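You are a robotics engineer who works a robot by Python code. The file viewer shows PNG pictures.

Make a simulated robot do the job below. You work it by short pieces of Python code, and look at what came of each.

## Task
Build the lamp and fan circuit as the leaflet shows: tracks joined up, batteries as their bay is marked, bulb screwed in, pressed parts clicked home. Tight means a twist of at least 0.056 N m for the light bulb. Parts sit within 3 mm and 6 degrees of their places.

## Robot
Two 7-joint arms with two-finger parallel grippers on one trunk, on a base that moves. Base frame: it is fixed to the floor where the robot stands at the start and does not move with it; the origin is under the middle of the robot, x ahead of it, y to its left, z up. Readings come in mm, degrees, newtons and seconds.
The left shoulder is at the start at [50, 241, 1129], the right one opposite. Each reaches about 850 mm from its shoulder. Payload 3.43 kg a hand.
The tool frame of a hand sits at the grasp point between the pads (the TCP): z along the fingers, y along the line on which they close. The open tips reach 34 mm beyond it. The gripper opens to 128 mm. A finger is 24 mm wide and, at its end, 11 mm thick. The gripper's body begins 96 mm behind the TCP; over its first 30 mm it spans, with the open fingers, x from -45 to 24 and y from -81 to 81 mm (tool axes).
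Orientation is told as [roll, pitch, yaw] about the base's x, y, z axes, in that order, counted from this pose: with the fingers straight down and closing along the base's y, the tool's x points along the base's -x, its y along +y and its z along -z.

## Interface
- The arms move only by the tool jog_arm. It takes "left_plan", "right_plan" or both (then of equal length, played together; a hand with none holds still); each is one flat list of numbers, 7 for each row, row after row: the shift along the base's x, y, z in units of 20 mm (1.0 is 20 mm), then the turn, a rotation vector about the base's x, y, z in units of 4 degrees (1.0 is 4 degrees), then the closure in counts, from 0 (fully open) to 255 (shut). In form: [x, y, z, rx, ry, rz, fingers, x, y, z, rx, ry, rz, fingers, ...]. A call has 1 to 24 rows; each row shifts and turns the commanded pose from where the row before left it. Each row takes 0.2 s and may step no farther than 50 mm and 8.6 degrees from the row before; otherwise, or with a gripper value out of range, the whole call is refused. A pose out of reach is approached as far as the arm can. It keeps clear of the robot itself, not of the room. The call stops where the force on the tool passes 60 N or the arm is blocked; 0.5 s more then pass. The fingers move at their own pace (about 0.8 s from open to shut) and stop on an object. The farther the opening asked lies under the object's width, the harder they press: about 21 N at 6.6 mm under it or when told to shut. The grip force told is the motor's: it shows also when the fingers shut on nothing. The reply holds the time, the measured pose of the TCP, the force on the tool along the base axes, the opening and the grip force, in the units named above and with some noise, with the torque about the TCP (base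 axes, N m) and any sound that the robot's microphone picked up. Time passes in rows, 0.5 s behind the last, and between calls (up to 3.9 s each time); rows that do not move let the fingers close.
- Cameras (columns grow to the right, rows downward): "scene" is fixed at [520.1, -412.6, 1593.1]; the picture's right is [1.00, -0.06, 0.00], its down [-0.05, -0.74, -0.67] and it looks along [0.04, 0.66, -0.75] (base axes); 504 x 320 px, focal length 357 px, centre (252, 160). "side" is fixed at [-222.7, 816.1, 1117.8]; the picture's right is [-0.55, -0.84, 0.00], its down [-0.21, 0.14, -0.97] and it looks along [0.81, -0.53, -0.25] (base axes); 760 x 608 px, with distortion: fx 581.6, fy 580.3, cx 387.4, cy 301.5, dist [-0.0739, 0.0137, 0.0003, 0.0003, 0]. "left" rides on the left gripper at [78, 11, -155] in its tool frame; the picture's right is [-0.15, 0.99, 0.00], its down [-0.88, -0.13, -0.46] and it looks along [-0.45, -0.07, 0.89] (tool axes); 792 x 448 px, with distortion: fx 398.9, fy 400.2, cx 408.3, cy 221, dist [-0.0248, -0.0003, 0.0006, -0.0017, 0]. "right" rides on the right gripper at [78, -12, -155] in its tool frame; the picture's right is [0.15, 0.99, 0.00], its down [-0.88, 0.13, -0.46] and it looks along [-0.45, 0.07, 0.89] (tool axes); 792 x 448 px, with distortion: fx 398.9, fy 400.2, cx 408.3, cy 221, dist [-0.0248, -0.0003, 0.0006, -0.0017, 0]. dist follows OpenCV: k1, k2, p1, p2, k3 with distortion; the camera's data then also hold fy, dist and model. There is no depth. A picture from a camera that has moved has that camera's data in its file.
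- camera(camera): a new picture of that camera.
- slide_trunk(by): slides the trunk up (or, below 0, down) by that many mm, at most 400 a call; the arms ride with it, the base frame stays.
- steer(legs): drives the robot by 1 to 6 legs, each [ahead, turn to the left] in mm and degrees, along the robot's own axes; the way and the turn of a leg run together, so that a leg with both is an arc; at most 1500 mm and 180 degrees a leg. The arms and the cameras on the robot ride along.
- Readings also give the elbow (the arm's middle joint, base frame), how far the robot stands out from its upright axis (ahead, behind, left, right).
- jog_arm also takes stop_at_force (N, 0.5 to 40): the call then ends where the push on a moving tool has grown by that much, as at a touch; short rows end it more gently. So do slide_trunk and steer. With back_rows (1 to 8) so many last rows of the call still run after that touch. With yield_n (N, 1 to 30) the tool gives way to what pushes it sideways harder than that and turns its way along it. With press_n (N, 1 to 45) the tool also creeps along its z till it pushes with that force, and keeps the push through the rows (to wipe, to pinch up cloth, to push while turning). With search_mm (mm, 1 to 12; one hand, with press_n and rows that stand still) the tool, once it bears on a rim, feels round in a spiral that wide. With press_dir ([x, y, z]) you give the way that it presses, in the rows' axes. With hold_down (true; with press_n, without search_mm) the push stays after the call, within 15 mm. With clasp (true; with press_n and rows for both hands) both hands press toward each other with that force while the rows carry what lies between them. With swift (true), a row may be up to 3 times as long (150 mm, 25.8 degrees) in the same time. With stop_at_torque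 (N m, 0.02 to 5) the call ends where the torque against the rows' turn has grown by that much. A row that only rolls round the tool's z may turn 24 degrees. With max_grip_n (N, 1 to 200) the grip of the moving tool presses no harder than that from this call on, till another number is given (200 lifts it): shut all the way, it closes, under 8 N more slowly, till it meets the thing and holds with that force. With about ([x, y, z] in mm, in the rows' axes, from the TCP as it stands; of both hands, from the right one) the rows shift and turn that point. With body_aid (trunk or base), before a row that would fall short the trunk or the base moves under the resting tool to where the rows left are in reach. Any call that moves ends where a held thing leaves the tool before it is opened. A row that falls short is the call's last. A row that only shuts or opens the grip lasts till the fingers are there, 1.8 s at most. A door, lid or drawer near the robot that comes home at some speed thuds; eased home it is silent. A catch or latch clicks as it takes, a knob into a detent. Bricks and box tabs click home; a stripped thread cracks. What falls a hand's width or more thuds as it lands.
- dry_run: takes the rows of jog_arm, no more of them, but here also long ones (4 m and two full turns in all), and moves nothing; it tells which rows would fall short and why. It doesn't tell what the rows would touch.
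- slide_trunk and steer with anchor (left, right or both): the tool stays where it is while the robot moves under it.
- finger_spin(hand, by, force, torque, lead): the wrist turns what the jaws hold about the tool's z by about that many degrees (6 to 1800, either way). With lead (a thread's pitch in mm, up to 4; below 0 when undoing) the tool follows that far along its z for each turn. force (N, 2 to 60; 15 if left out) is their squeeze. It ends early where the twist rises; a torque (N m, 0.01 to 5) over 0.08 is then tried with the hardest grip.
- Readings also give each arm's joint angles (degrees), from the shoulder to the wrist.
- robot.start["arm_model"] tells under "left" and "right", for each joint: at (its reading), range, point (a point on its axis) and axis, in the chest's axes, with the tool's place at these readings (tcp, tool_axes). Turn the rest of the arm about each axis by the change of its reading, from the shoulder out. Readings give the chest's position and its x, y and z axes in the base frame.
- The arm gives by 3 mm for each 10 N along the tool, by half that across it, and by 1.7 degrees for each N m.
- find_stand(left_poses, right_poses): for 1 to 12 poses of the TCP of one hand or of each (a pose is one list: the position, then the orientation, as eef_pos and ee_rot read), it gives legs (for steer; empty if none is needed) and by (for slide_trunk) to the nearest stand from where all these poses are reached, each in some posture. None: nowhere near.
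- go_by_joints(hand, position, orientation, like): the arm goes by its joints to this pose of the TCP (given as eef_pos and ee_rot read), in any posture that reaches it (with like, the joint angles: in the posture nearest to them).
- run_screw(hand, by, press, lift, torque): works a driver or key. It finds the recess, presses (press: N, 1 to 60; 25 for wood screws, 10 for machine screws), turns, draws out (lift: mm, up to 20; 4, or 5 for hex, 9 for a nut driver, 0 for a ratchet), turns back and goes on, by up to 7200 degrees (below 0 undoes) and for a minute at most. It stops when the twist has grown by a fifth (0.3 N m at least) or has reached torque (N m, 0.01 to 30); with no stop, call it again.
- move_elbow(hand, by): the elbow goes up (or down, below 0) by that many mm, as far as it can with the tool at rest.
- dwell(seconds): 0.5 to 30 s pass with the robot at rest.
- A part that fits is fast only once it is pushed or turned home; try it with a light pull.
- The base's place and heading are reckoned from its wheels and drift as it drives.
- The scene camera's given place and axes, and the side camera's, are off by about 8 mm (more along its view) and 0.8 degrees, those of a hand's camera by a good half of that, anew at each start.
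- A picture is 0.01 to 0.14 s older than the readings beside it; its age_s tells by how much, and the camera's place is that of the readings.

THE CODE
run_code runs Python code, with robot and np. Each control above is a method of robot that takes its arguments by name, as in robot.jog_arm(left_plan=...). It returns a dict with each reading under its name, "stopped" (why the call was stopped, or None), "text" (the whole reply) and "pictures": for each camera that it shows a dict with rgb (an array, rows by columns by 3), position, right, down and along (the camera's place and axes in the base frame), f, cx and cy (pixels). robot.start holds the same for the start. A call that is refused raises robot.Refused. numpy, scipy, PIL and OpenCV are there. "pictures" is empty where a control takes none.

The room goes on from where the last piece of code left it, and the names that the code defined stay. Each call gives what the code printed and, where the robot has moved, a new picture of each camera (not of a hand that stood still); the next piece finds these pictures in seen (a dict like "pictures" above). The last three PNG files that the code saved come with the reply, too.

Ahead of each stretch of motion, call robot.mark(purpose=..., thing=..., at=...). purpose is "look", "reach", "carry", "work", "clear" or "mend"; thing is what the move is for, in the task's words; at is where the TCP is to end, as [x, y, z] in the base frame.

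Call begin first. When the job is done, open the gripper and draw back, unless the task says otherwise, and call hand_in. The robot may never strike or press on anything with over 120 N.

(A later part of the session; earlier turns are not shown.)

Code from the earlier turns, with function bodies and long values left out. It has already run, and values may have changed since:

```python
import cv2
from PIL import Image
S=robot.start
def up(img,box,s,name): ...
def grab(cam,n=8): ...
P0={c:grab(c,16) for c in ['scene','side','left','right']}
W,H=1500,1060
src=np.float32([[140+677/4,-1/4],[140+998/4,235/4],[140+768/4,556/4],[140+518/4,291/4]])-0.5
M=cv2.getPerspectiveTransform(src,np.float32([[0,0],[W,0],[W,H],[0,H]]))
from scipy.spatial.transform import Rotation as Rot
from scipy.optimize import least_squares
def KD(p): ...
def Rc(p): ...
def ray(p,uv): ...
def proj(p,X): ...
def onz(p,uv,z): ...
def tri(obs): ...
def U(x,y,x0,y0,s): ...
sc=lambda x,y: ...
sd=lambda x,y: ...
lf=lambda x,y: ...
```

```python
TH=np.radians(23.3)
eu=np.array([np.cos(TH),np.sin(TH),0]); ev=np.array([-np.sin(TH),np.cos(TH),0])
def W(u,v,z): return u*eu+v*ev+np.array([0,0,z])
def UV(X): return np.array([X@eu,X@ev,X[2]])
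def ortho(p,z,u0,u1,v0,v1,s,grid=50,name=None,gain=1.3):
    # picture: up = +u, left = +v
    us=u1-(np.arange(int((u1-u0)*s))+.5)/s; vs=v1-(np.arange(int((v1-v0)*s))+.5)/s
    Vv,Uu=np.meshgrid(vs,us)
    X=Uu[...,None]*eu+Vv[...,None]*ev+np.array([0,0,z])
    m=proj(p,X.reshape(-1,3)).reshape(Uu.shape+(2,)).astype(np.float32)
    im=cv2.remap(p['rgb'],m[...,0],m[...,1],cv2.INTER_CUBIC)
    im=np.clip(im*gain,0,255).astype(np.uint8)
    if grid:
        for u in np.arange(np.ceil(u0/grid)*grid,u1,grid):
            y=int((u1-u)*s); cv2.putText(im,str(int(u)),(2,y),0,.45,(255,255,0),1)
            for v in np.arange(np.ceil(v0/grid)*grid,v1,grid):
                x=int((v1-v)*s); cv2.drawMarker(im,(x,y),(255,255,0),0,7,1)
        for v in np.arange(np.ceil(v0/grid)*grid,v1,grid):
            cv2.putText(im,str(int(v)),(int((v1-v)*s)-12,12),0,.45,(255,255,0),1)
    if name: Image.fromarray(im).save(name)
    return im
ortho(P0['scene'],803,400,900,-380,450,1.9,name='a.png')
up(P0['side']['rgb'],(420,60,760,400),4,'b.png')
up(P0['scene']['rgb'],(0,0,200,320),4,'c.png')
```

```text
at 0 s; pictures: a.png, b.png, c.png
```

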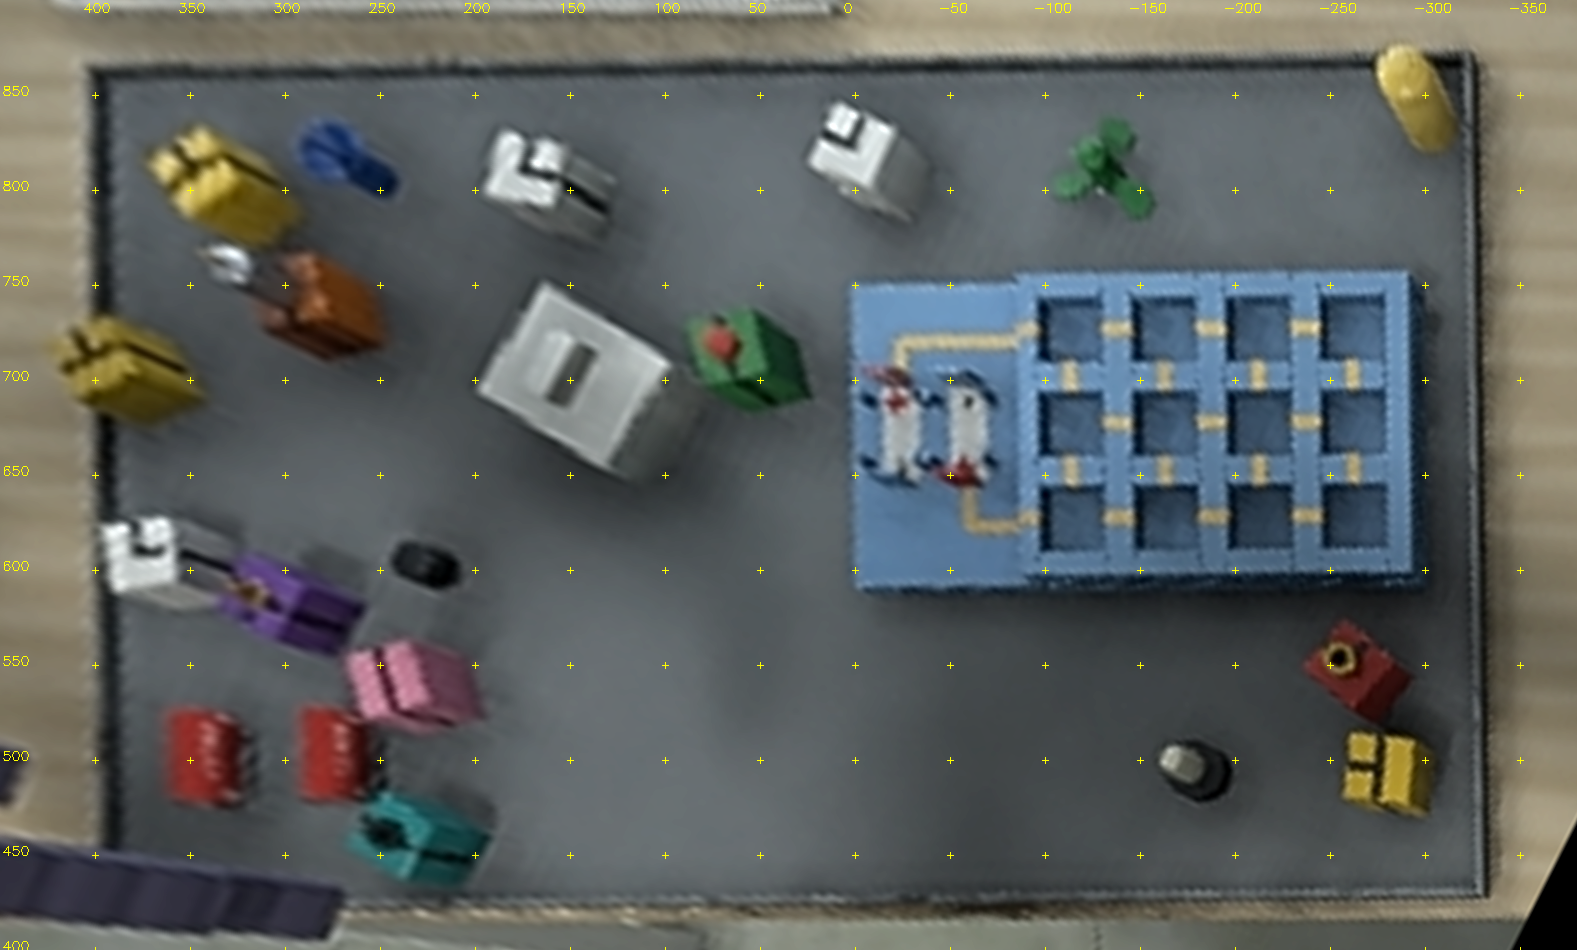

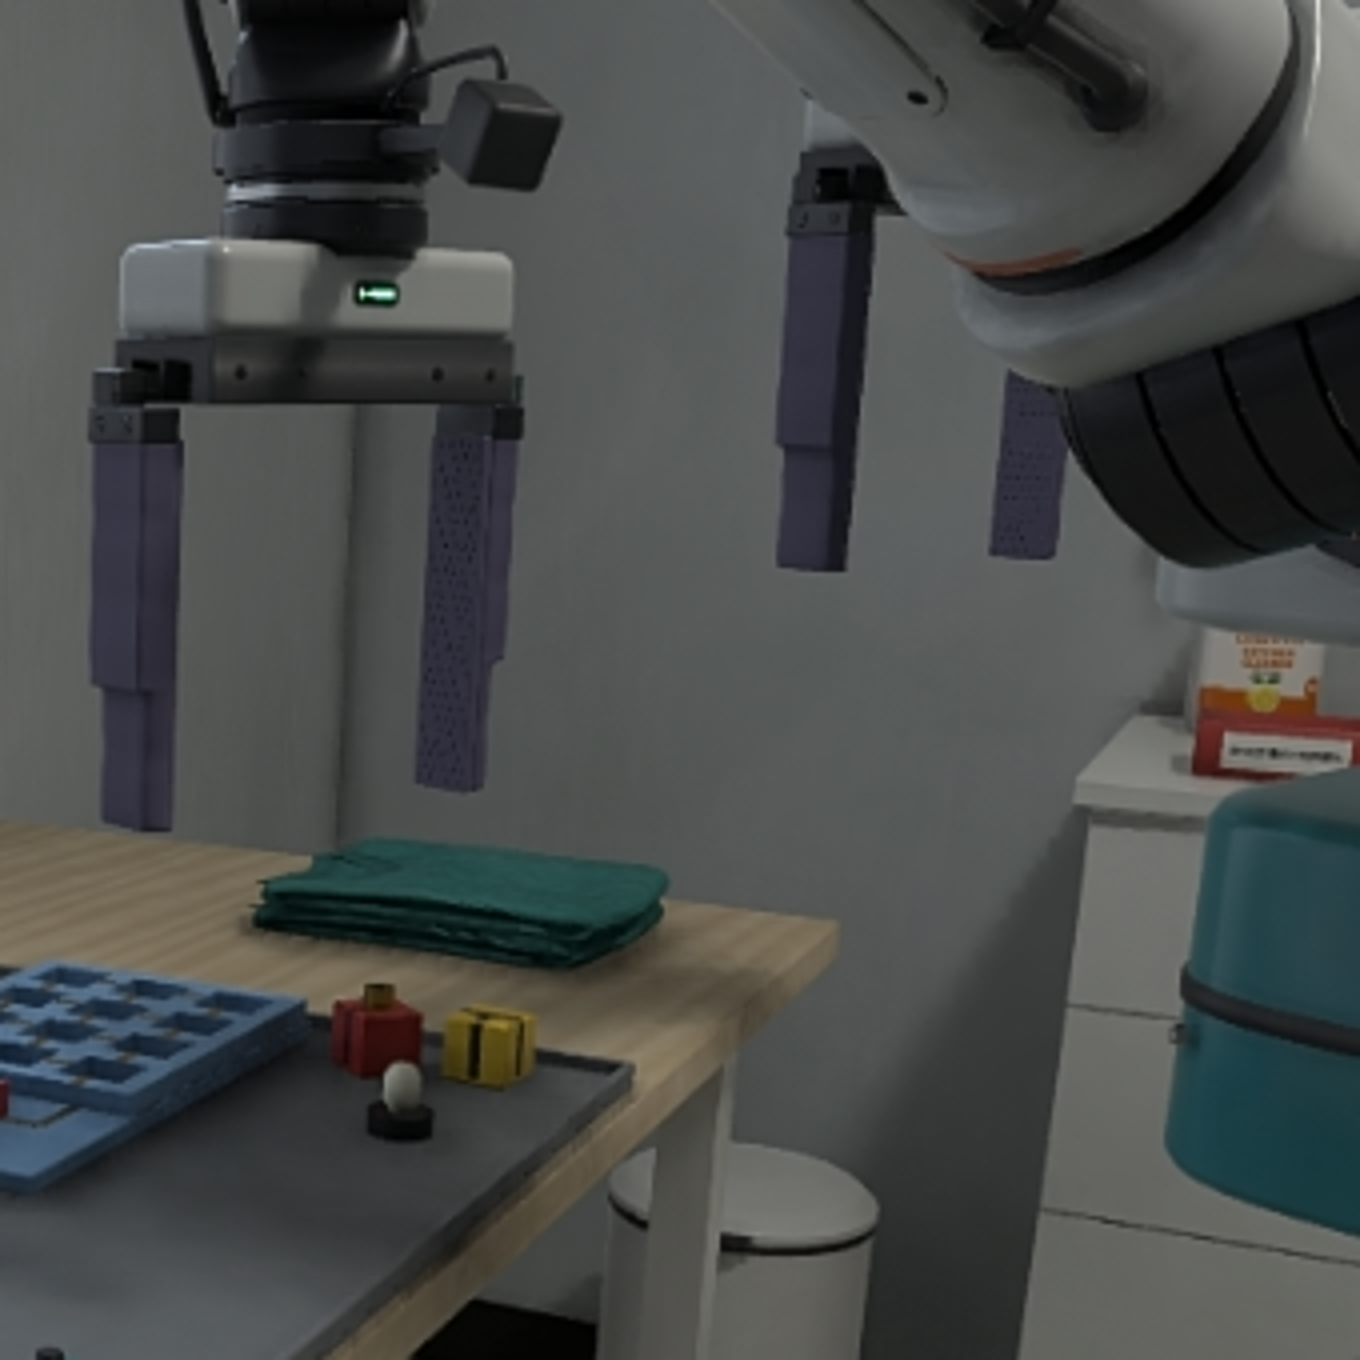

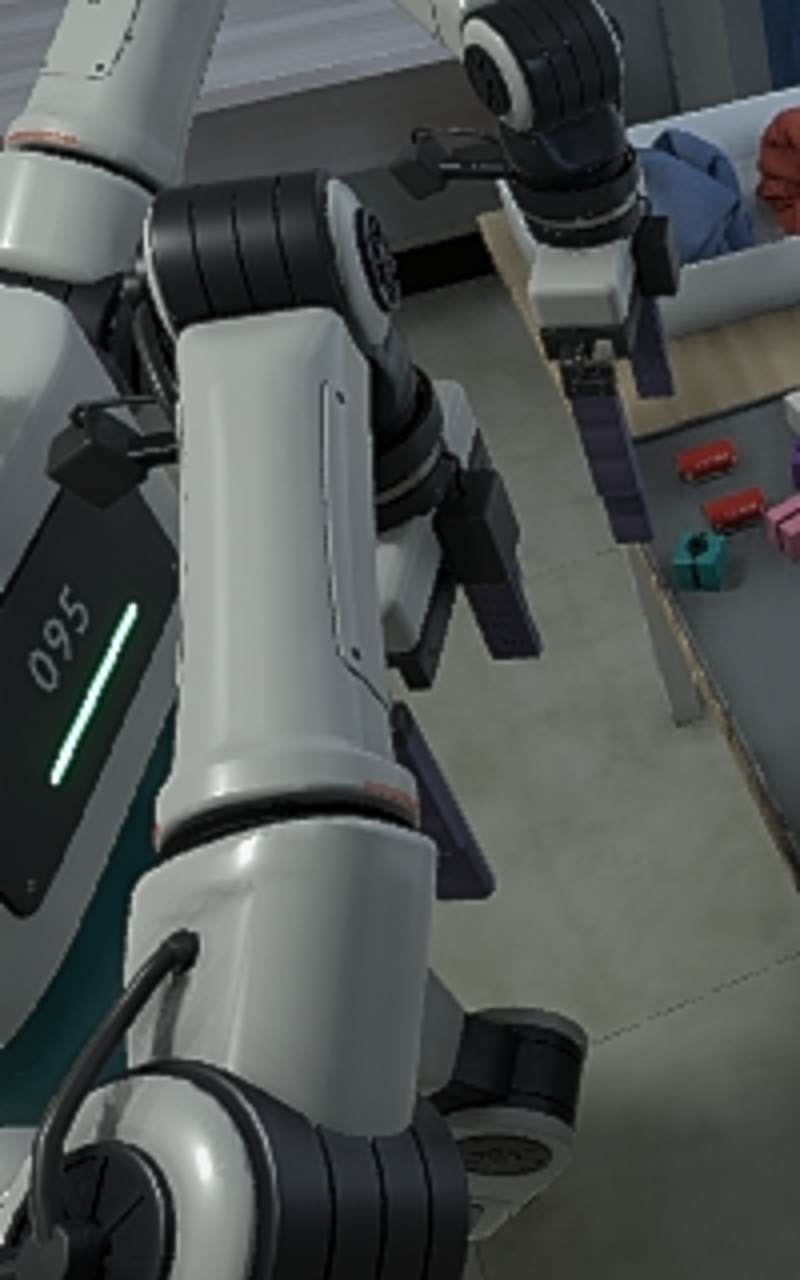

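```python
def upg(img,box,s,g=1.0):
    x0,y0,x1,y1=box
    a=np.clip(255*(img[y0:y1,x0:x1]/255.)**g,0,255).astype(np.uint8)
    return Image.fromarray(a).resize((int((x1-x0)*s),int((y1-y0)*s)),Image.BICUBIC)
upg(P0['side']['rgb'],(560,200,760,608),3,0.6).save('a.png')
upg(P0['scene']['rgb'],(0,180,240,320),6,0.6).save('b.png')
im=np.vstack([P0['left']['rgb'][:200],P0['right']['rgb'][:200]])
upg(im,(0,0,792,400),2,0.6).save('c.png')
print(tri([(P0['scene'],(130,265)),(P0['left'],(150,5))]))
print(tri([(P0['scene'],(140,262)),(P0['right'],(515,1))]))
for z in [100,300,500,650]:
    print(z,onz(P0['scene'],(145,265),z),onz(P0['left'],(150,15),z),onz(P0['right'],(500,2),z),onz(P0['side'],(695,585),z))
```

```text
(array([212.23,  32.76, 694.51]), [np.float64(3.8), np.float64(11.0)])
(array([173.81, 164.14, 450.43]), [np.float64(0.2), np.float64(0.4)])
100 [ 91.16 324.54 100.  ] [ 157.43 -316.56  100.  ] [158.2  208.34 100.  ] [ 331.59 -451.88  100.  ]
300 [148.62 225.8  300.  ] [ 175.79 -201.43  300.  ] [170.58 168.76 300.  ] [ 222.67 -202.72  300.  ]
500 [206.07 127.06 500.  ] [194.15 -86.29 500.  ] [182.97 129.17 500.  ] [113.75  46.44 500.  ]
650 [249.16  53.01 650.  ] [207.92   0.06 650.  ] [192.26  99.48 650.  ] [ 32.06 233.31 650.  ]
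at 0 s; pictures: a.png, b.png, c.png
```

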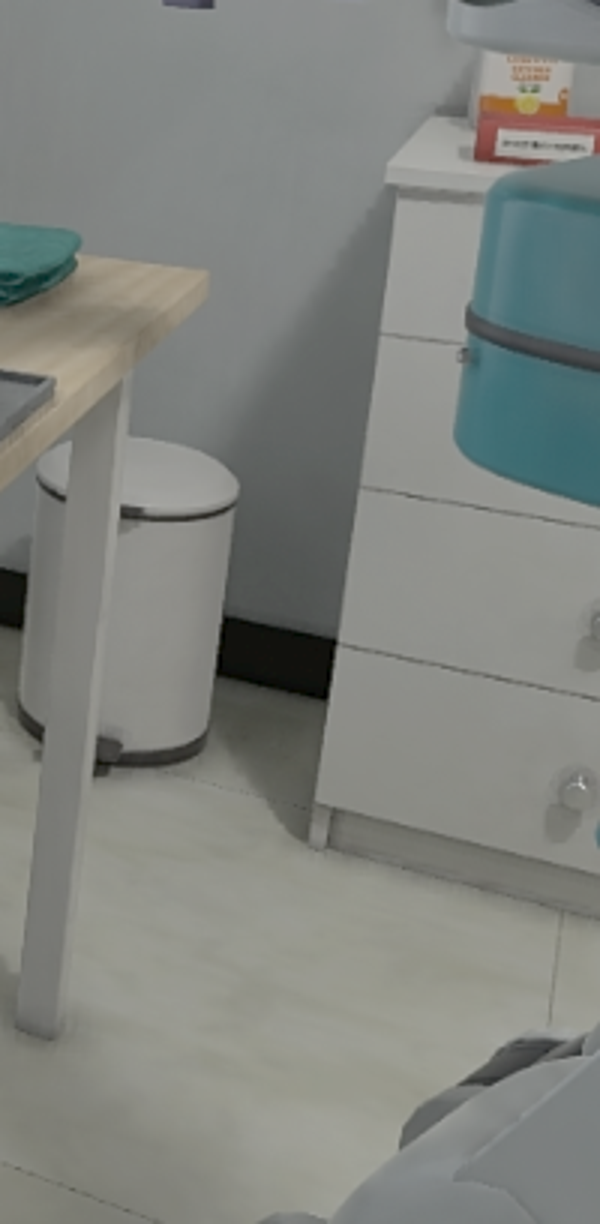

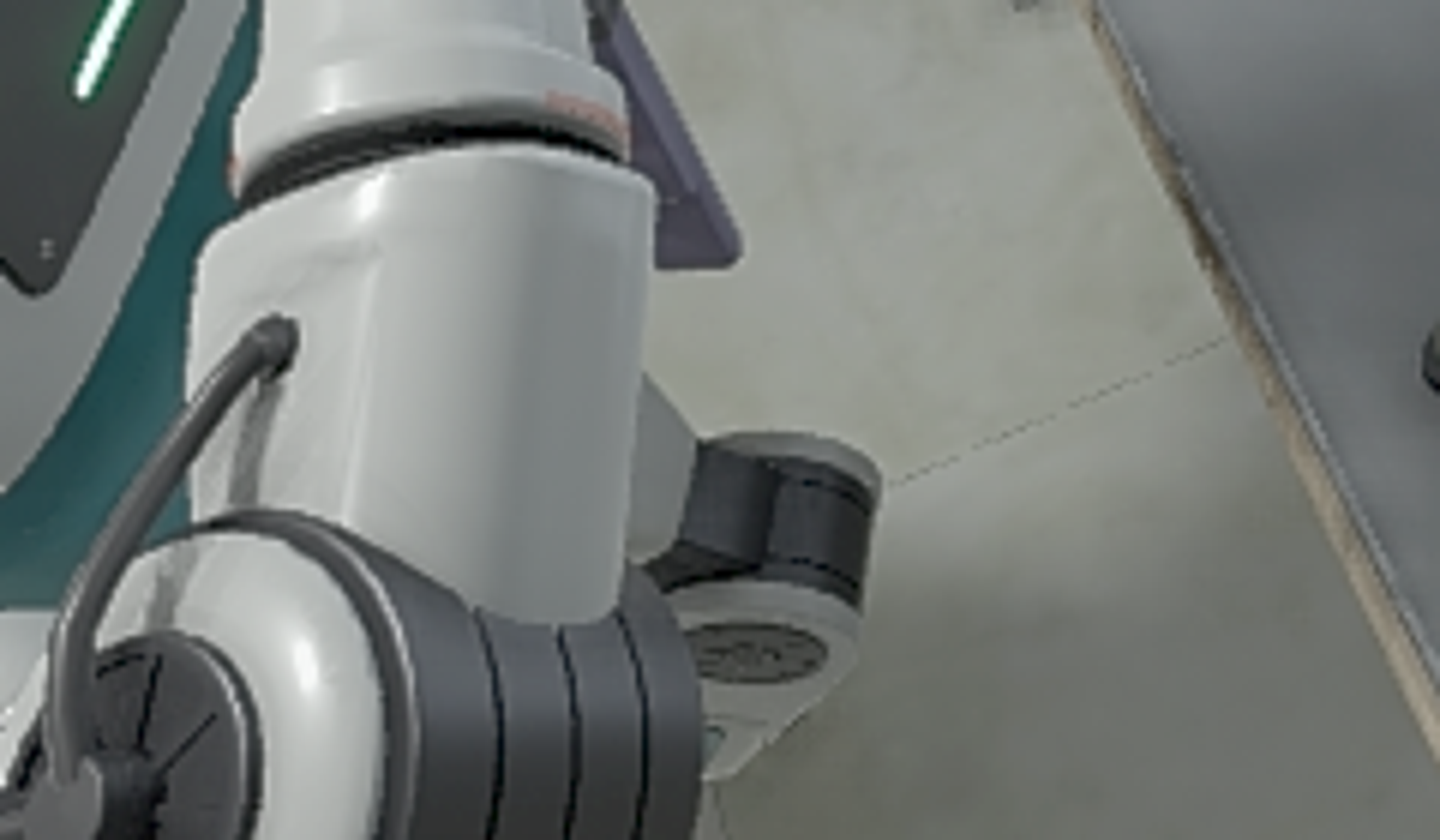

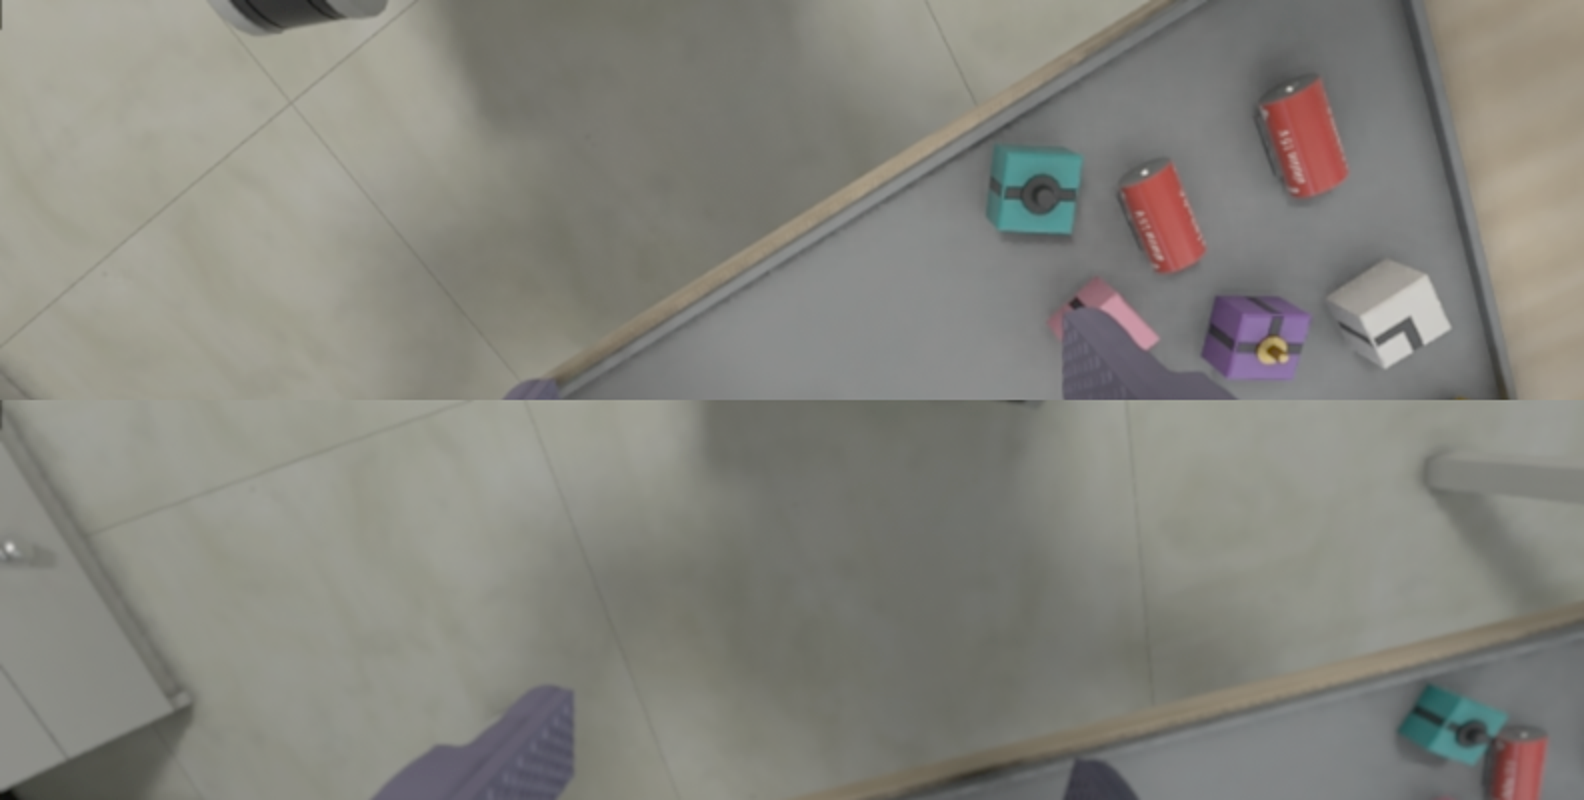

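```python
AM=S['arm_model']
def FK(side,q):
    m=AM[side]; R=np.eye(3); t=np.zeros(3); pts=[];axs=[]
    for i in range(7):
        a=np.array(m['axis'][i]);a=a/np.linalg.norm(a); p=np.array(m['point'][i])
        pts.append(R@p+t); axs.append(R@a)
        Ri=Rot.from_rotvec(a*np.radians(q[i]-m['at'][i])).as_matrix()
        t=R@(p-Ri@p)+t; R=R@Ri
    T=np.array(m['tool_axes']).T
    return R@np.array(m['tcp'])+t,R@T,np.array(pts),np.array(axs)
R0=np.diag([-1.,1,-1])
def Rt(rpy): return Rot.from_euler('xyz',rpy,degrees=True).as_matrix()@R0
for e in [2,10,20,30,40,60,120,130,140,144]:
    q=np.array(AM['left']['at']);q[3]=e
    _,_,p,_=FK('left',q); print(e,np.linalg.norm(p[5]-p[1]).round(0),end='; ')
print()
def pose_rel(u,v,z,yawT,st):
    # st=(u0,v0,phi): stand in table frame; returns pose in robot frame
    c,s=np.cos(np.radians(st[2])),np.sin(np.radians(st[2]))
    du,dv=u-st[0],v-st[1]
    return [c*du+s*dv,-s*du+c*dv,z,0,0,yawT-st[2]]
import time
t=time.time()
r=robot.find_stand(left_poses=[pose_rel(807,353,825,0,(245,-198,-16)),pose_rel(454,245,825,0,(245,-198,-16)),pose_rel(830,-303,840,0,(245,-198,-16))])
print(r,time.time()-t)
r=robot.dry_run(left_plan=[5,0,-5,0,0,10,0])
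print(r)
```

```text
2 611.0; 10 611.0; 20 608.0; 30 600.0; 40 587.0; 60 548.0; 120 340.0; 130 294.0; 140 246.0; 144 227.0; 
{'stopped': None, 'text': 'legs: [[150.0, 0.0]]\nby: 0.0', 'legs': [[150.0, 0.0]], 'by': 0.0, 'pictures': {}} 0.2573063373565674
{'stopped': None, 'text': 'every row is in reach', 'every row is in reach': '', 'pictures': {}}
at 0 s; pictures: scene, side
```

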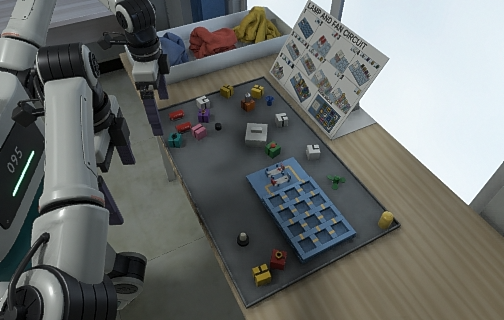

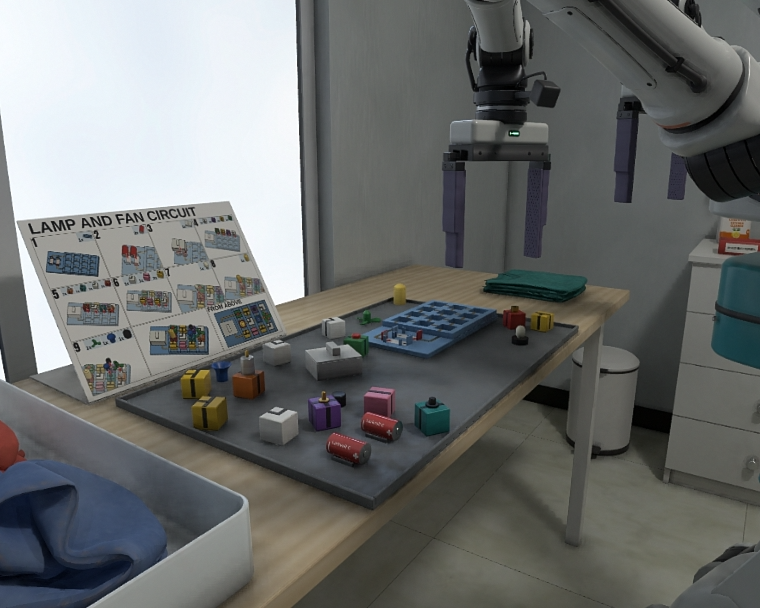

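```python
def IK(side,pos,R,q0,w=0.0,qref=None):
    lo=np.array(AM[side]['range'])[:,0];hi=np.array(AM[side]['range'])[:,1]
    mid=(lo+hi)/2; half=(hi-lo)/2
    def f(q):
        t,T,_,_=FK(side,q)
        return np.r_[t-pos,Rot.from_matrix(T@R.T).as_rotvec()*300,0.5*((q-mid)/half)**5, 0.001*(q-q0)]
    r=least_squares(f,np.clip(q0,lo+1,hi-1),bounds=(lo,hi),max_nfev=60)
    return r.x,np.linalg.norm(r.fun[:6]),np.min(np.minimum(r.x-lo,hi-r.x))
parts={'bat1':(494,275),'bat2':(494,342),'cover':(695,147),'green':(712,68),'Y1':(807,353),'Y2':(704,400),'purple':(579,310),'W1':(600,377),'W2':(804,175),'W3':(817,2),'red':(544,-255),'teal':(454,245),'orange':(737,300),'Y3':(489,-275),'pink':(532,245),'bulb':(490,-172),'dome':(830,-303),'fan':(802,-128),'horn':(800,255),'knob':(594,222),'A4':(719,-262),'C1':(620,-114),'C4':(620,-262),'A1':(719,-114)}
st=(245,-198,-16)
for k,(u,v) in parts.items():
    p=pose_rel(u,v,830,0,st)
    q,e,mg=IK('left',np.array(p[:3])-[0,0,1129],Rt(p[3:]),np.array([50,40,30,90,90,-80,48.]))
    r=robot.find_stand(left_poses=[p])
    print(k,np.round(p[:2]),q.round(),round(e,1),round(mg),r['text'].replace('\n',' '))
```

```text
bat1 [109. 523.] [ 20. 137. -82. 130. 110. -26.  -0.] 0.0 10 legs: [] by: 0.0
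bat2 [ 91. 588.] [ 34. 135. -90. 117. 115. -38. -15.] 0.0 12 legs: [] by: 0.0
cover [337. 456.] [ -0.  98. -17. 114.  90. -71.  39.] 0.0 30 legs: [] by: 0.0
green [376. 384.] [ 37.  75. -42. 115.  78. -91.  50.] 0.0 24 legs: [] by: 0.0
Y1 [388. 685.] [ 43.  74. -36.  54.  76. -90. -10.] 0.0 25 legs: [[0.0, 45.0], [106.1, 0.0], [0.0, -45.0]] by: 0.0
Y2 [276. 701.] [ 17. 103. -49.  72. 113. -65. -14.] 0.0 44 legs: [[75.0, 0.0]] by: 0.0
purple [181. 580.] [ 40. 123. -78. 113. 104. -51.   4.] 0.0 24 legs: [] by: 0.0
W1 [183. 651.] [ 45. 118. -81.  97. 109. -57. -10.] 0.0 29 legs: [] by: 0.0
W2 [435. 513.] [ 40.  71. -36.  86.  75. -94.  23.] 0.0 21 legs: [] by: 0.0
W3 [495. 350.] [ 64.  55. -65.  89.  76. -93.  46.] 0.0 22 legs: [] by: 0.0
red [303.  28.] [ 81.  19. -95. 121.  79. -88. 118.] 0.0 23 legs: [] by: 100.0
teal [ 79. 483.] [ 26. 141. -90. 139.  95. -26.  10.] 0.0 5 legs: [] by: 0.0
orange [336. 614.] [  8.  99. -30.  86. 101. -69.   7.] 0.0 46 legs: [] by: 0.0
Y3 [256.  -7.] [ 80.  10. -95. 123.  78. -90. 129.] 0.0 21 legs: [] by: 100.0
pink [154. 505.] [ 38. 130. -81. 131.  95. -45.  18.] 0.0 13 legs: [] by: 0.0
bulb [228.  93.] [ 72.  30. -91. 141.  72. -96. 126.] 0.0 3 legs: [[0.0, 15.0]] by: 0.0
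dome [591.  60.] [ 82.   5. -88.  48.  83. -86.  59.] 0.0 28 legs: [[0.0, -45.0], [106.1, 0.0], [0.0, 45.0]] by: 0.0
fan [516. 221.] [ 69.  38. -70.  87.  73. -95.  61.] 0.0 20 legs: [] by: 0.0
horn [409. 588.] [ 32.  75. -29.  77.  77. -91.  10.] 0.0 24 legs: [[75.0, 0.0]] by: 0.0
knob [220. 500.] [ 41. 118. -72. 125.  93. -56.  26.] 0.0 19 legs: [] by: 0.0
A4 [473.  69.] [ 71.  21. -76.  90.  72. -97.  81.] 0.0 18 legs: [] by: 0.0
C1 [337. 184.] [ 59.  50. -70. 129.  72. -99.  90.] 0.0 15 legs: [] by: 0.0
C4 [378.  42.] [ 84.  22. -95. 108.  82. -85. 103.] 0.0 30 legs: [] by: 0.0
A1 [432. 211.] [ 68.  48. -75. 109.  76. -94.  75.] 0.0 21 legs: [] by: 0.0
at 0 s; pictures: scene, side
```

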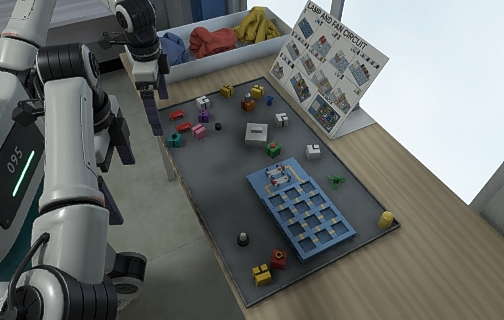

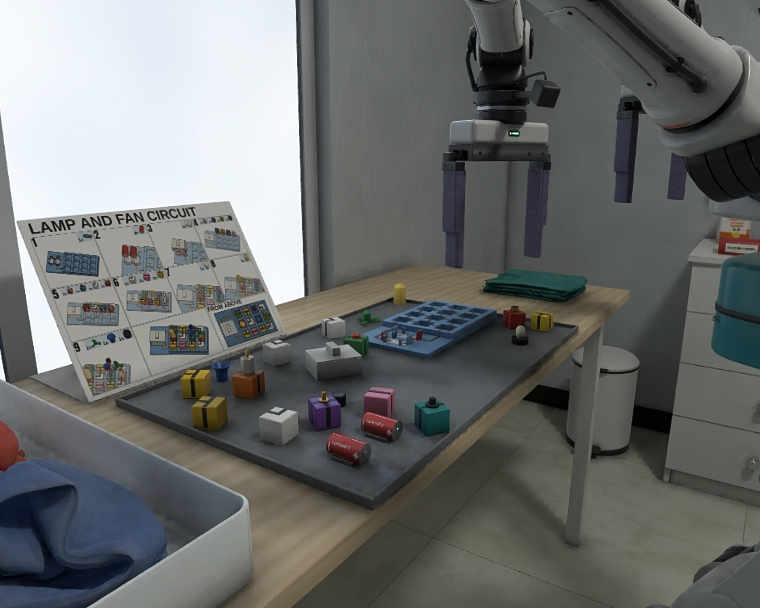

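```python
def dry(side,poses,start=None,grip=0):
    # poses: list of [x,y,z,yaw] absolute (fingers down)
    cur=np.array(start if start is not None else list(S[side+'_eef_pos'])+[S[side+'_ee_rot'][2]],float)
    plan=[]
    for p in poses:
        p=np.array(p,float); d=p-cur; plan+=[d[0]/20,d[1]/20,d[2]/20,0,0,d[3]/4,grip]; cur=p
    return robot.dry_run(**{side+'_plan':plan})['text']
for r in [480,520,550,580,600]:
    print(r,dry('left',[[450,288,880,0],[50+r,241,830,0]]))
for y in [100,0,-100,-200]:
    print(y,dry('left',[[450,288,880,0],[450,y,830,0]]))
for p in [(109,523),(79,483),(200,400),(250,300),(388,685)]:
    print(p,dry('left',[[350,400,880,0],[p[0],p[1],880,0],[p[0],p[1],825,0]]))
```

```text
480 left hand would fall short: row 2 (row 2: joint 1, 2 at its end (1 is at the shoulder); short by 18.0 mm and 0.0 degrees; another posture of the arm reaches the last pose; with body_aid the robot looks for a place from which the rows are in reach)
520 left hand would fall short: row 2 (row 2: joint 1, 2 at its end (1 is at the shoulder); short by 48.0 mm and 0.0 degrees; another posture of the arm reaches the last pose; with body_aid the robot looks for a place from which the rows are in reach)
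550 left hand would fall short: row 2 (row 2: joint 1, 2 at its end (1 is at the shoulder); short by 73.0 mm and 0.0 degrees; another posture of the arm reaches the last pose; with body_aid the robot looks for a place from which the rows are in reach)
580 left hand would fall short: row 2 (row 2: joint 1, 2 at its end (1 is at the shoulder); short by 99.0 mm and 0.0 degrees; another posture of the arm reaches the last pose; with body_aid the robot looks for a place from which the rows are in reach)
600 left hand would fall short: row 2 (row 2: joint 1, 2 at its end (1 is at the shoulder); short by 117.0 mm and 0.0 degrees; another posture of the arm reaches the last pose; with body_aid the robot looks for a place from which the rows are in reach)
100 left hand would fall short: row 2 (row 2: joint 1, 2 at its end (1 is at the shoulder); short by 77.0 mm and 0.0 degrees; another posture of the arm reaches the last pose; with body_aid the robot looks for a place from which the rows are in reach)
0 left hand would fall short: row 2 (row 2: joint 1, 2 at its end (1 is at the shoulder); short by 171.0 mm and 0.0 degrees; another posture of the arm reaches the last pose; with body_aid the robot looks for a place from which the rows are in reach)
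-100 left hand would fall short: row 2 (row 2: joint 1, 2 at its end (1 is at the shoulder); short by 269.0 mm and 0.0 degrees; another posture of the arm reaches the last pose; with body_aid the robot looks for a place from which the rows are in reach)
-200 left hand would fall short: row 2 (row 2: joint 1, 2 at its end (1 is at the shoulder); short by 367.0 mm and 0.0 degrees; no clear posture reaches the last pose from here; it does with the tool turned by [-15.0, 0.0, 0.0] degrees about the base axes; with body_aid the robot looks for a place from which the rows are in reach)
(109, 523) every row is in reach
(79, 483) every row is in reach
(200, 400) left hand would fall short: row 2, 3 (row 2: joint 4 at its end (1 is at the shoulder); short by 12.0 mm and 0.0 degrees; another posture of the arm reaches the last pose; with body_aid the robot looks for a place from which the rows are in reach)
(250, 300) left hand would fall short: row 2, 3 (row 2: joint 4 at its end (1 is at the shoulder); short by 22.0 mm and 0.0 degrees; the last pose is in reach with the trunk moved by 50.0 mm; with body_aid the robot looks for a place from which the rows are in reach)
(388, 685) every row is in reach
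at 0 s; pictures: scene, side
```

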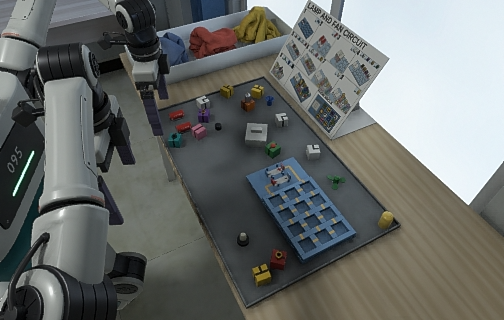

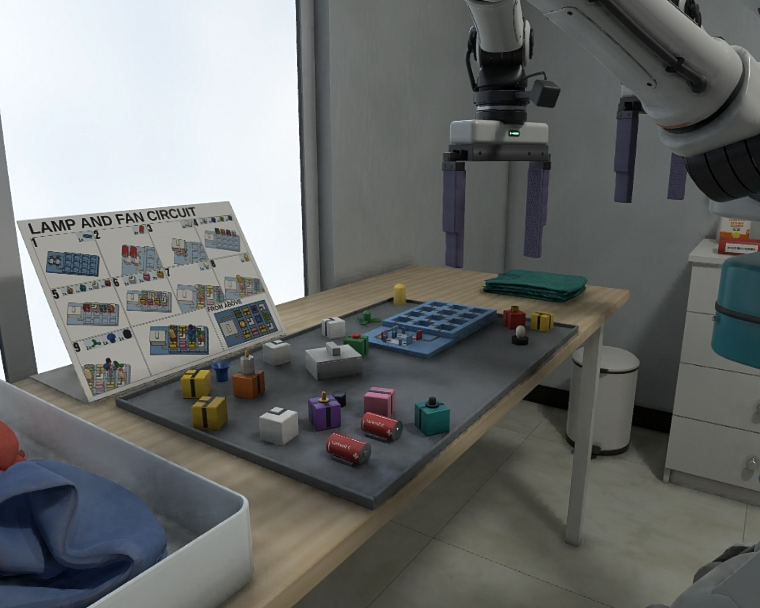

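```python
def dry2(poses,rpark=(330,-420,1050,0),dz=0):
    cur=np.array(list(S['left_eef_pos'])+[S['left_ee_rot'][2]],float); plan=[];rp=[]
    rc=np.array(list(S['right_eef_pos'])+[S['right_ee_rot'][2]],float)
    for i,p in enumerate(poses):
        p=np.array(p,float); p[2]-=dz; d=p-cur; plan+=[d[0]/20,d[1]/20,d[2]/20,0,0,d[3]/4,0]; cur=p
        d=np.array(rpark)-rc; rc=np.array(rpark,float); rp+=[d[0]/20,d[1]/20,d[2]/20,0,0,d[3]/4,0]
    return robot.dry_run(left_plan=plan,right_plan=rp)['text']
def PR(k,z,yaw,st):
    u,v=parts[k] if isinstance(k,str) else k
    p=pose_rel(u,v,z,yaw,st); return [p[0],p[1],p[2],p[5]]
st=(240,-198,-14)
for seq in [['bat1','A1','A4'],['bat2','A1','A4'],['Y1','A1','A4'],['Y2','cover','A1','A4']]:
    print(seq,dry2([PR(k,880,0,st) for k in seq]))
```

```text
['bat1', 'A1', 'A4'] every row is in reach
['bat2', 'A1', 'A4'] every row is in reach
['Y1', 'A1', 'A4'] left hand would fall short: row 3 (row 3: joint 1, 2 at its end (1 is at the shoulder); short by 111.0 mm and 0.0 degrees; another posture of the arm reaches the last pose; with body_aid the robot looks for a place from which the rows are in reach)
['Y2', 'cover', 'A1', 'A4'] every row is in reach
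at 0 s; pictures: scene, side
```

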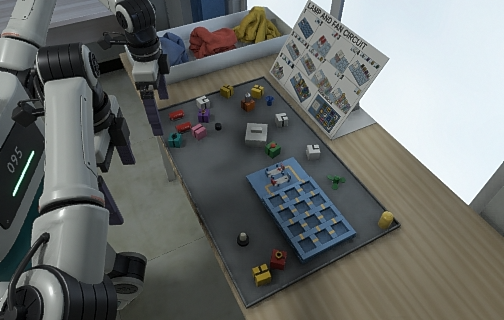

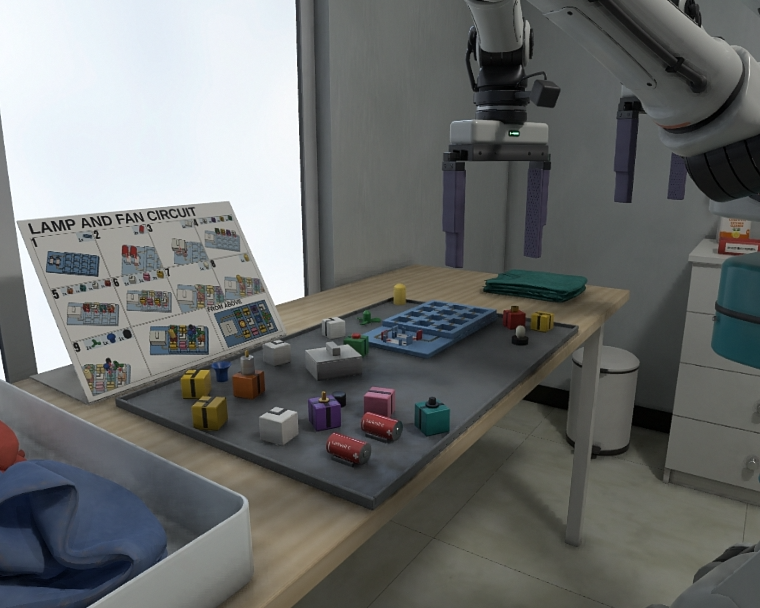

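```python
def short(t): return 'ok' if t.startswith('every') else t.replace('left hand would fall short: ','').split('; with body')[0][:150]
for st in [(240,-198,-14),(225,-205,-18)]:
    print(st)
    for k in ['teal','Y1','Y2','horn','red','Y3','bulb','dome','fan','W3']:
        for yaw in ([0,-90,-150] if k in['red','Y3','bulb'] else [0]):
            seq=[PR('bat1',880,0,st),PR('A1',880,0,st),PR(k,880,yaw,st),PR(k,820,yaw,st),PR(k,880,yaw,st),PR('C4',880,yaw,st),PR('A4',830,yaw,st)]
            print(' ',k,yaw,short(dry2(seq)))
```

```text
(240, -198, -14)
  teal 0 row 3, 6, 7 (row 3: joint 4 at its end (1 is at the shoulder); short by 175.0 mm and 0.0 degrees; another posture of the arm reaches the last pose
  Y1 0 ok
  Y2 0 ok
  horn 0 ok
  red 0 ok
  red -90 ok
  red -150 ok
  Y3 0 ok
  Y3 -90 ok
  Y3 -150 ok
  bulb 0 row 3, 4, 5 (row 3: the arm would meet the robot's body; short by 11.0 mm and 0.0 degrees; another posture of the arm reaches the last pose
  bulb -90 ok
  bulb -150 ok
  dome 0 ok
  fan 0 ok
  W3 0 ok
(225, -205, -18)
  teal 0 row 6, 7 (row 6: joint 4, 6 at its end (1 is at the shoulder); short by 486.0 mm and 0.0 degrees; another posture of the arm reaches the last pose
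  Y1 0 ok
  Y2 0 ok
  horn 0 ok
  red 0 ok
  red -90 ok
  red -150 ok
  Y3 0 ok
  Y3 -90 ok
  Y3 -150 ok
  bulb 0 row 3, 4, 5, 6, 7 (row 3: joint 1, 2, 4 at its end (1 is at the shoulder); short by 9.0 mm and 0.0 degrees; another posture of the arm reaches the las
  bulb -90 ok
  bulb -150 ok
  dome 0 ok
  fan 0 ok
  W3 0 ok
at 0 s; pictures: scene, side
```

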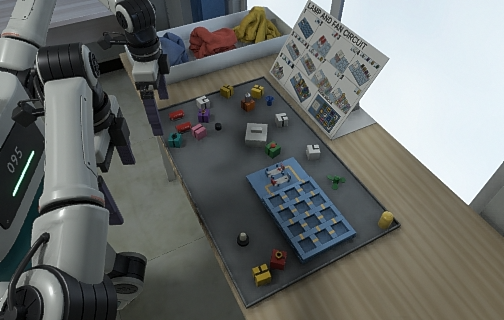

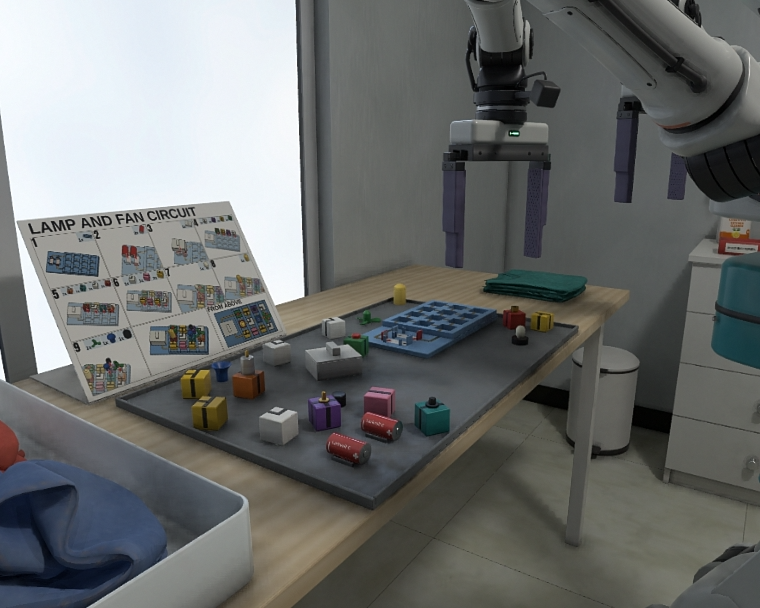

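```python
st=(235,-200,-15)
tgt=W(st[0],st[1],0)[:2]; hd=23.3+st[2]
def run_legs(legs):
    x=np.array([0.4,-0.3]);h=np.radians(-0.2)
    for d,t in legs:
        t=np.radians(t); c=d*np.sinc(t/2/np.pi); x=x+c*np.array([np.cos(h+t/2),np.sin(h+t/2)]); h+=t
    return x,np.degrees(h)
r=least_squares(lambda p:run_legs([[p[0],p[1]],[p[0],hd+0.2-p[1]]])[0]-tgt,[150,-38])
legs=[[round(r.x[0],1),round(r.x[1],1)],[round(r.x[0],1),round(hd+0.2-r.x[1],1)]]
print(legs,run_legs(legs))
c,s=np.cos(np.radians(hd)),np.sin(np.radians(hd))
robot.mark(purpose='reach',thing='batteries (drive up to the table)',at=[float(tgt[0]+c*333-s*288),float(tgt[1]+s*333+c*288),1013.])
L=robot.steer(legs=legs)
print(L['text'])
```

```text
[[np.float64(157.7), np.float64(-38.0)], [np.float64(157.7), np.float64(46.5)]] (array([294.83, -90.79]), np.float64(8.299999999999999))
time_s: 4.3
left_eef_pos: [583.1, 254.9, 1012.7]
left_ee_rot: [0.0, -0.1, 9.9]
left_force: [-0.3, -0.8, 0.3]
left_moment: [0.0, -0.01, 0.01]
left_opening: 128.0
left_finger_force: 0.1
left_joint angles: [-18.6, 122.2, 32.7, 126.4, 120.7, -80.4, 48.2]
left_elbow: [340.9, 424.0, 1288.6]
right_eef_pos: [605.6, -37.2, 1084.5]
right_ee_rot: [0.0, -0.1, 9.9]
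right_force: [0.5, -0.4, 0.6]
right_moment: [0.02, 0.01, -0.01]
right_opening: 128.0
right_finger_force: 0.1
right_joint angles: [108.1, 12.4, -70.9, 106.5, -65.6, 105.9, -79.4]
right_elbow: [690.1, -311.1, 1229.2]
trunk travel left (down, up): [-300.0, 101.0]
robot x, y, heading: [305.7, -84.8, 9.9]
stands out: [403.0, 280.0, 571.0, 347.0]
chest position: [304.0, -85.6, 1128.3]
chest axes: [[0.9852, 0.1717, 0.0], [-0.1717, 0.9852, 0.0003], [0.0, -0.0003, 1.0]]
at 4 s; pictures: scene, right, left, side
```

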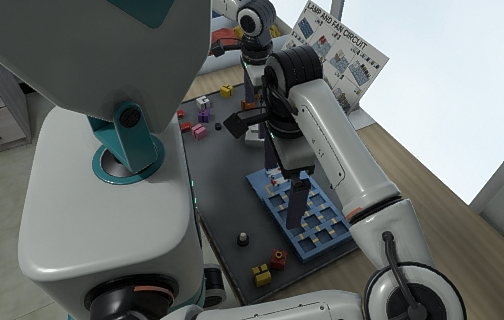

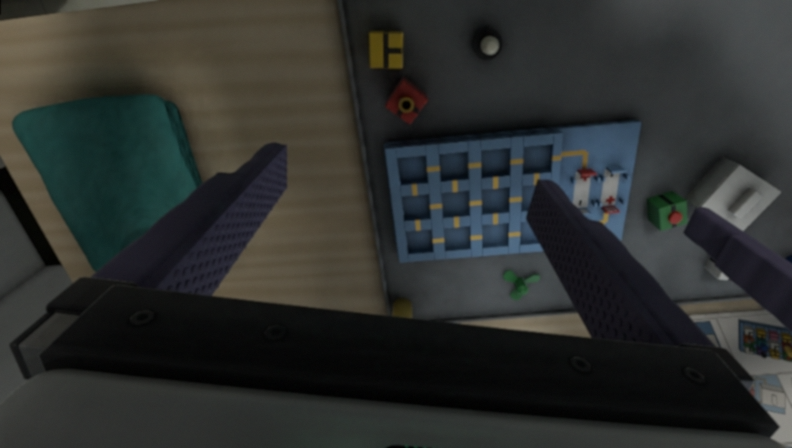

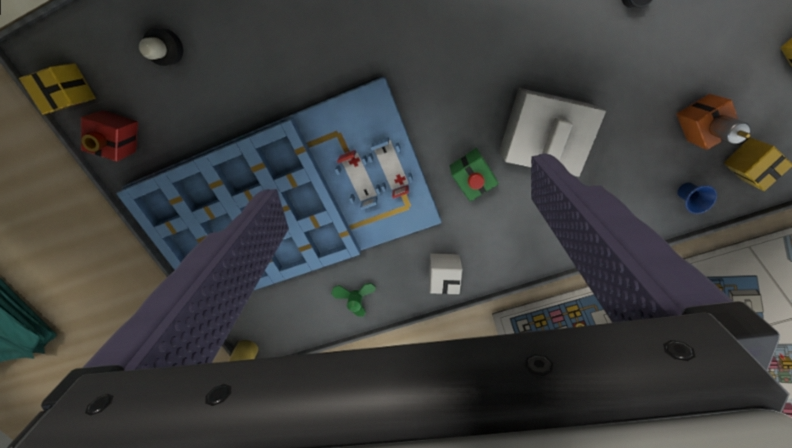

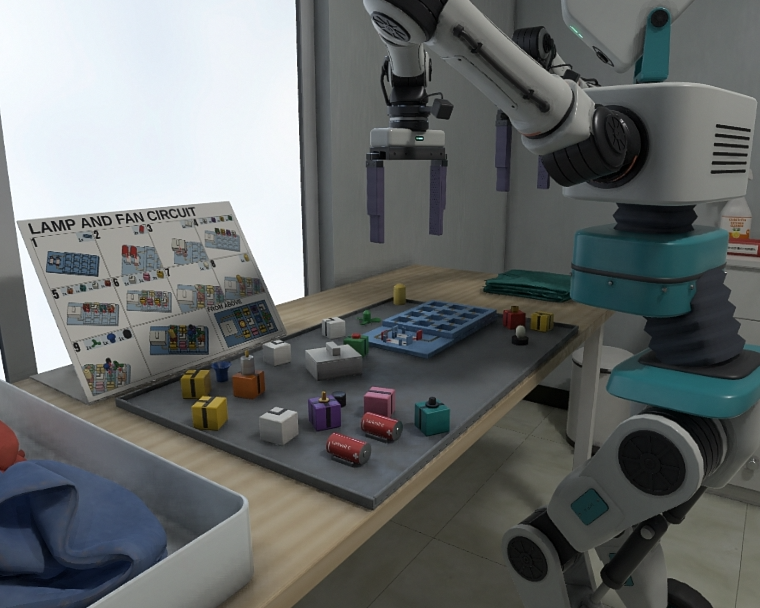

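```python
def tool_R(rot): return Rt(rot)
def snap(side,n=6,reading=None):
    # averaged picture + averaged reported camera pose
    acc=None;pos=[];Rs=[]
    for i in range(n):
        p=robot.camera(camera=side)['pictures'][side]
        acc=p['rgb'].astype(np.float32) if acc is None else acc+p['rgb']
        pos.append(p['position']);Rs.append([p['right'],p['down'],p['along']])
    q=dict(p); q['f32']=acc/n; q['rgb']=np.clip(acc/n,0,255).round().astype(np.uint8)
    q['position']=np.mean(pos,0); R=np.mean(Rs,0); q['right'],q['down'],q['along']=R
    q['spread']=(np.std(pos,0),np.std(Rs,0).max()); q['side']=side
    return q
V={}
V['L1']=snap('left',10);V['R1']=snap('right',10)
print(V['L1']['position'],V['L1']['spread'],V['R1']['spread'])
for side,k in [('left','L1'),('right','R1')]:
  for rd,p in [(S,S['pictures'][side]),(L,V[k])]:
    T=Rt(rd[side+'_ee_rot']); print(side,T.T@(p['position']-rd[side+'_eef_pos'])); 
    with np.printoptions(precision=4): print(Rc(p)@T)
upg(V['L1']['rgb'],(100,60,460,320),4.4,0.8).save('a.png')
upg(V['R1']['rgb'],(350,10,700,320),4,0.7).save('b.png')
upg(V['L1']['rgb'],(430,60,792,340),4.3,0.8).save('c.png')
```

```text
[ 503.7  251.9 1167.7] (array([0., 0., 0.]), np.float64(2.220446049250313e-16)) (array([0., 0., 0.]), np.float64(2.220446049250313e-16))
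left [  77.71   10.64 -155.84]
[[-0.1468  0.9892  0.001 ]
 [-0.8805 -0.1302 -0.4558]
 [-0.4507 -0.0678  0.8901]]
left [  78.46   10.7  -155.14]
[[-0.1468  0.9892 -0.0015]
 [-0.8808 -0.1314 -0.4549]
 [-0.4501 -0.0654  0.8906]]
right [  76.05  -12.83 -155.27]
[[ 0.1474  0.9891 -0.0006]
 [-0.8798  0.1308 -0.457 ]
 [-0.4519  0.0679  0.8895]]
right [  75.92  -11.98 -155.83]
[[ 0.1456  0.9893 -0.0007]
 [-0.8817  0.1295 -0.4537]
 [-0.4488  0.0666  0.8912]]
at 4 s; pictures: a.png, b.png, c.png
```

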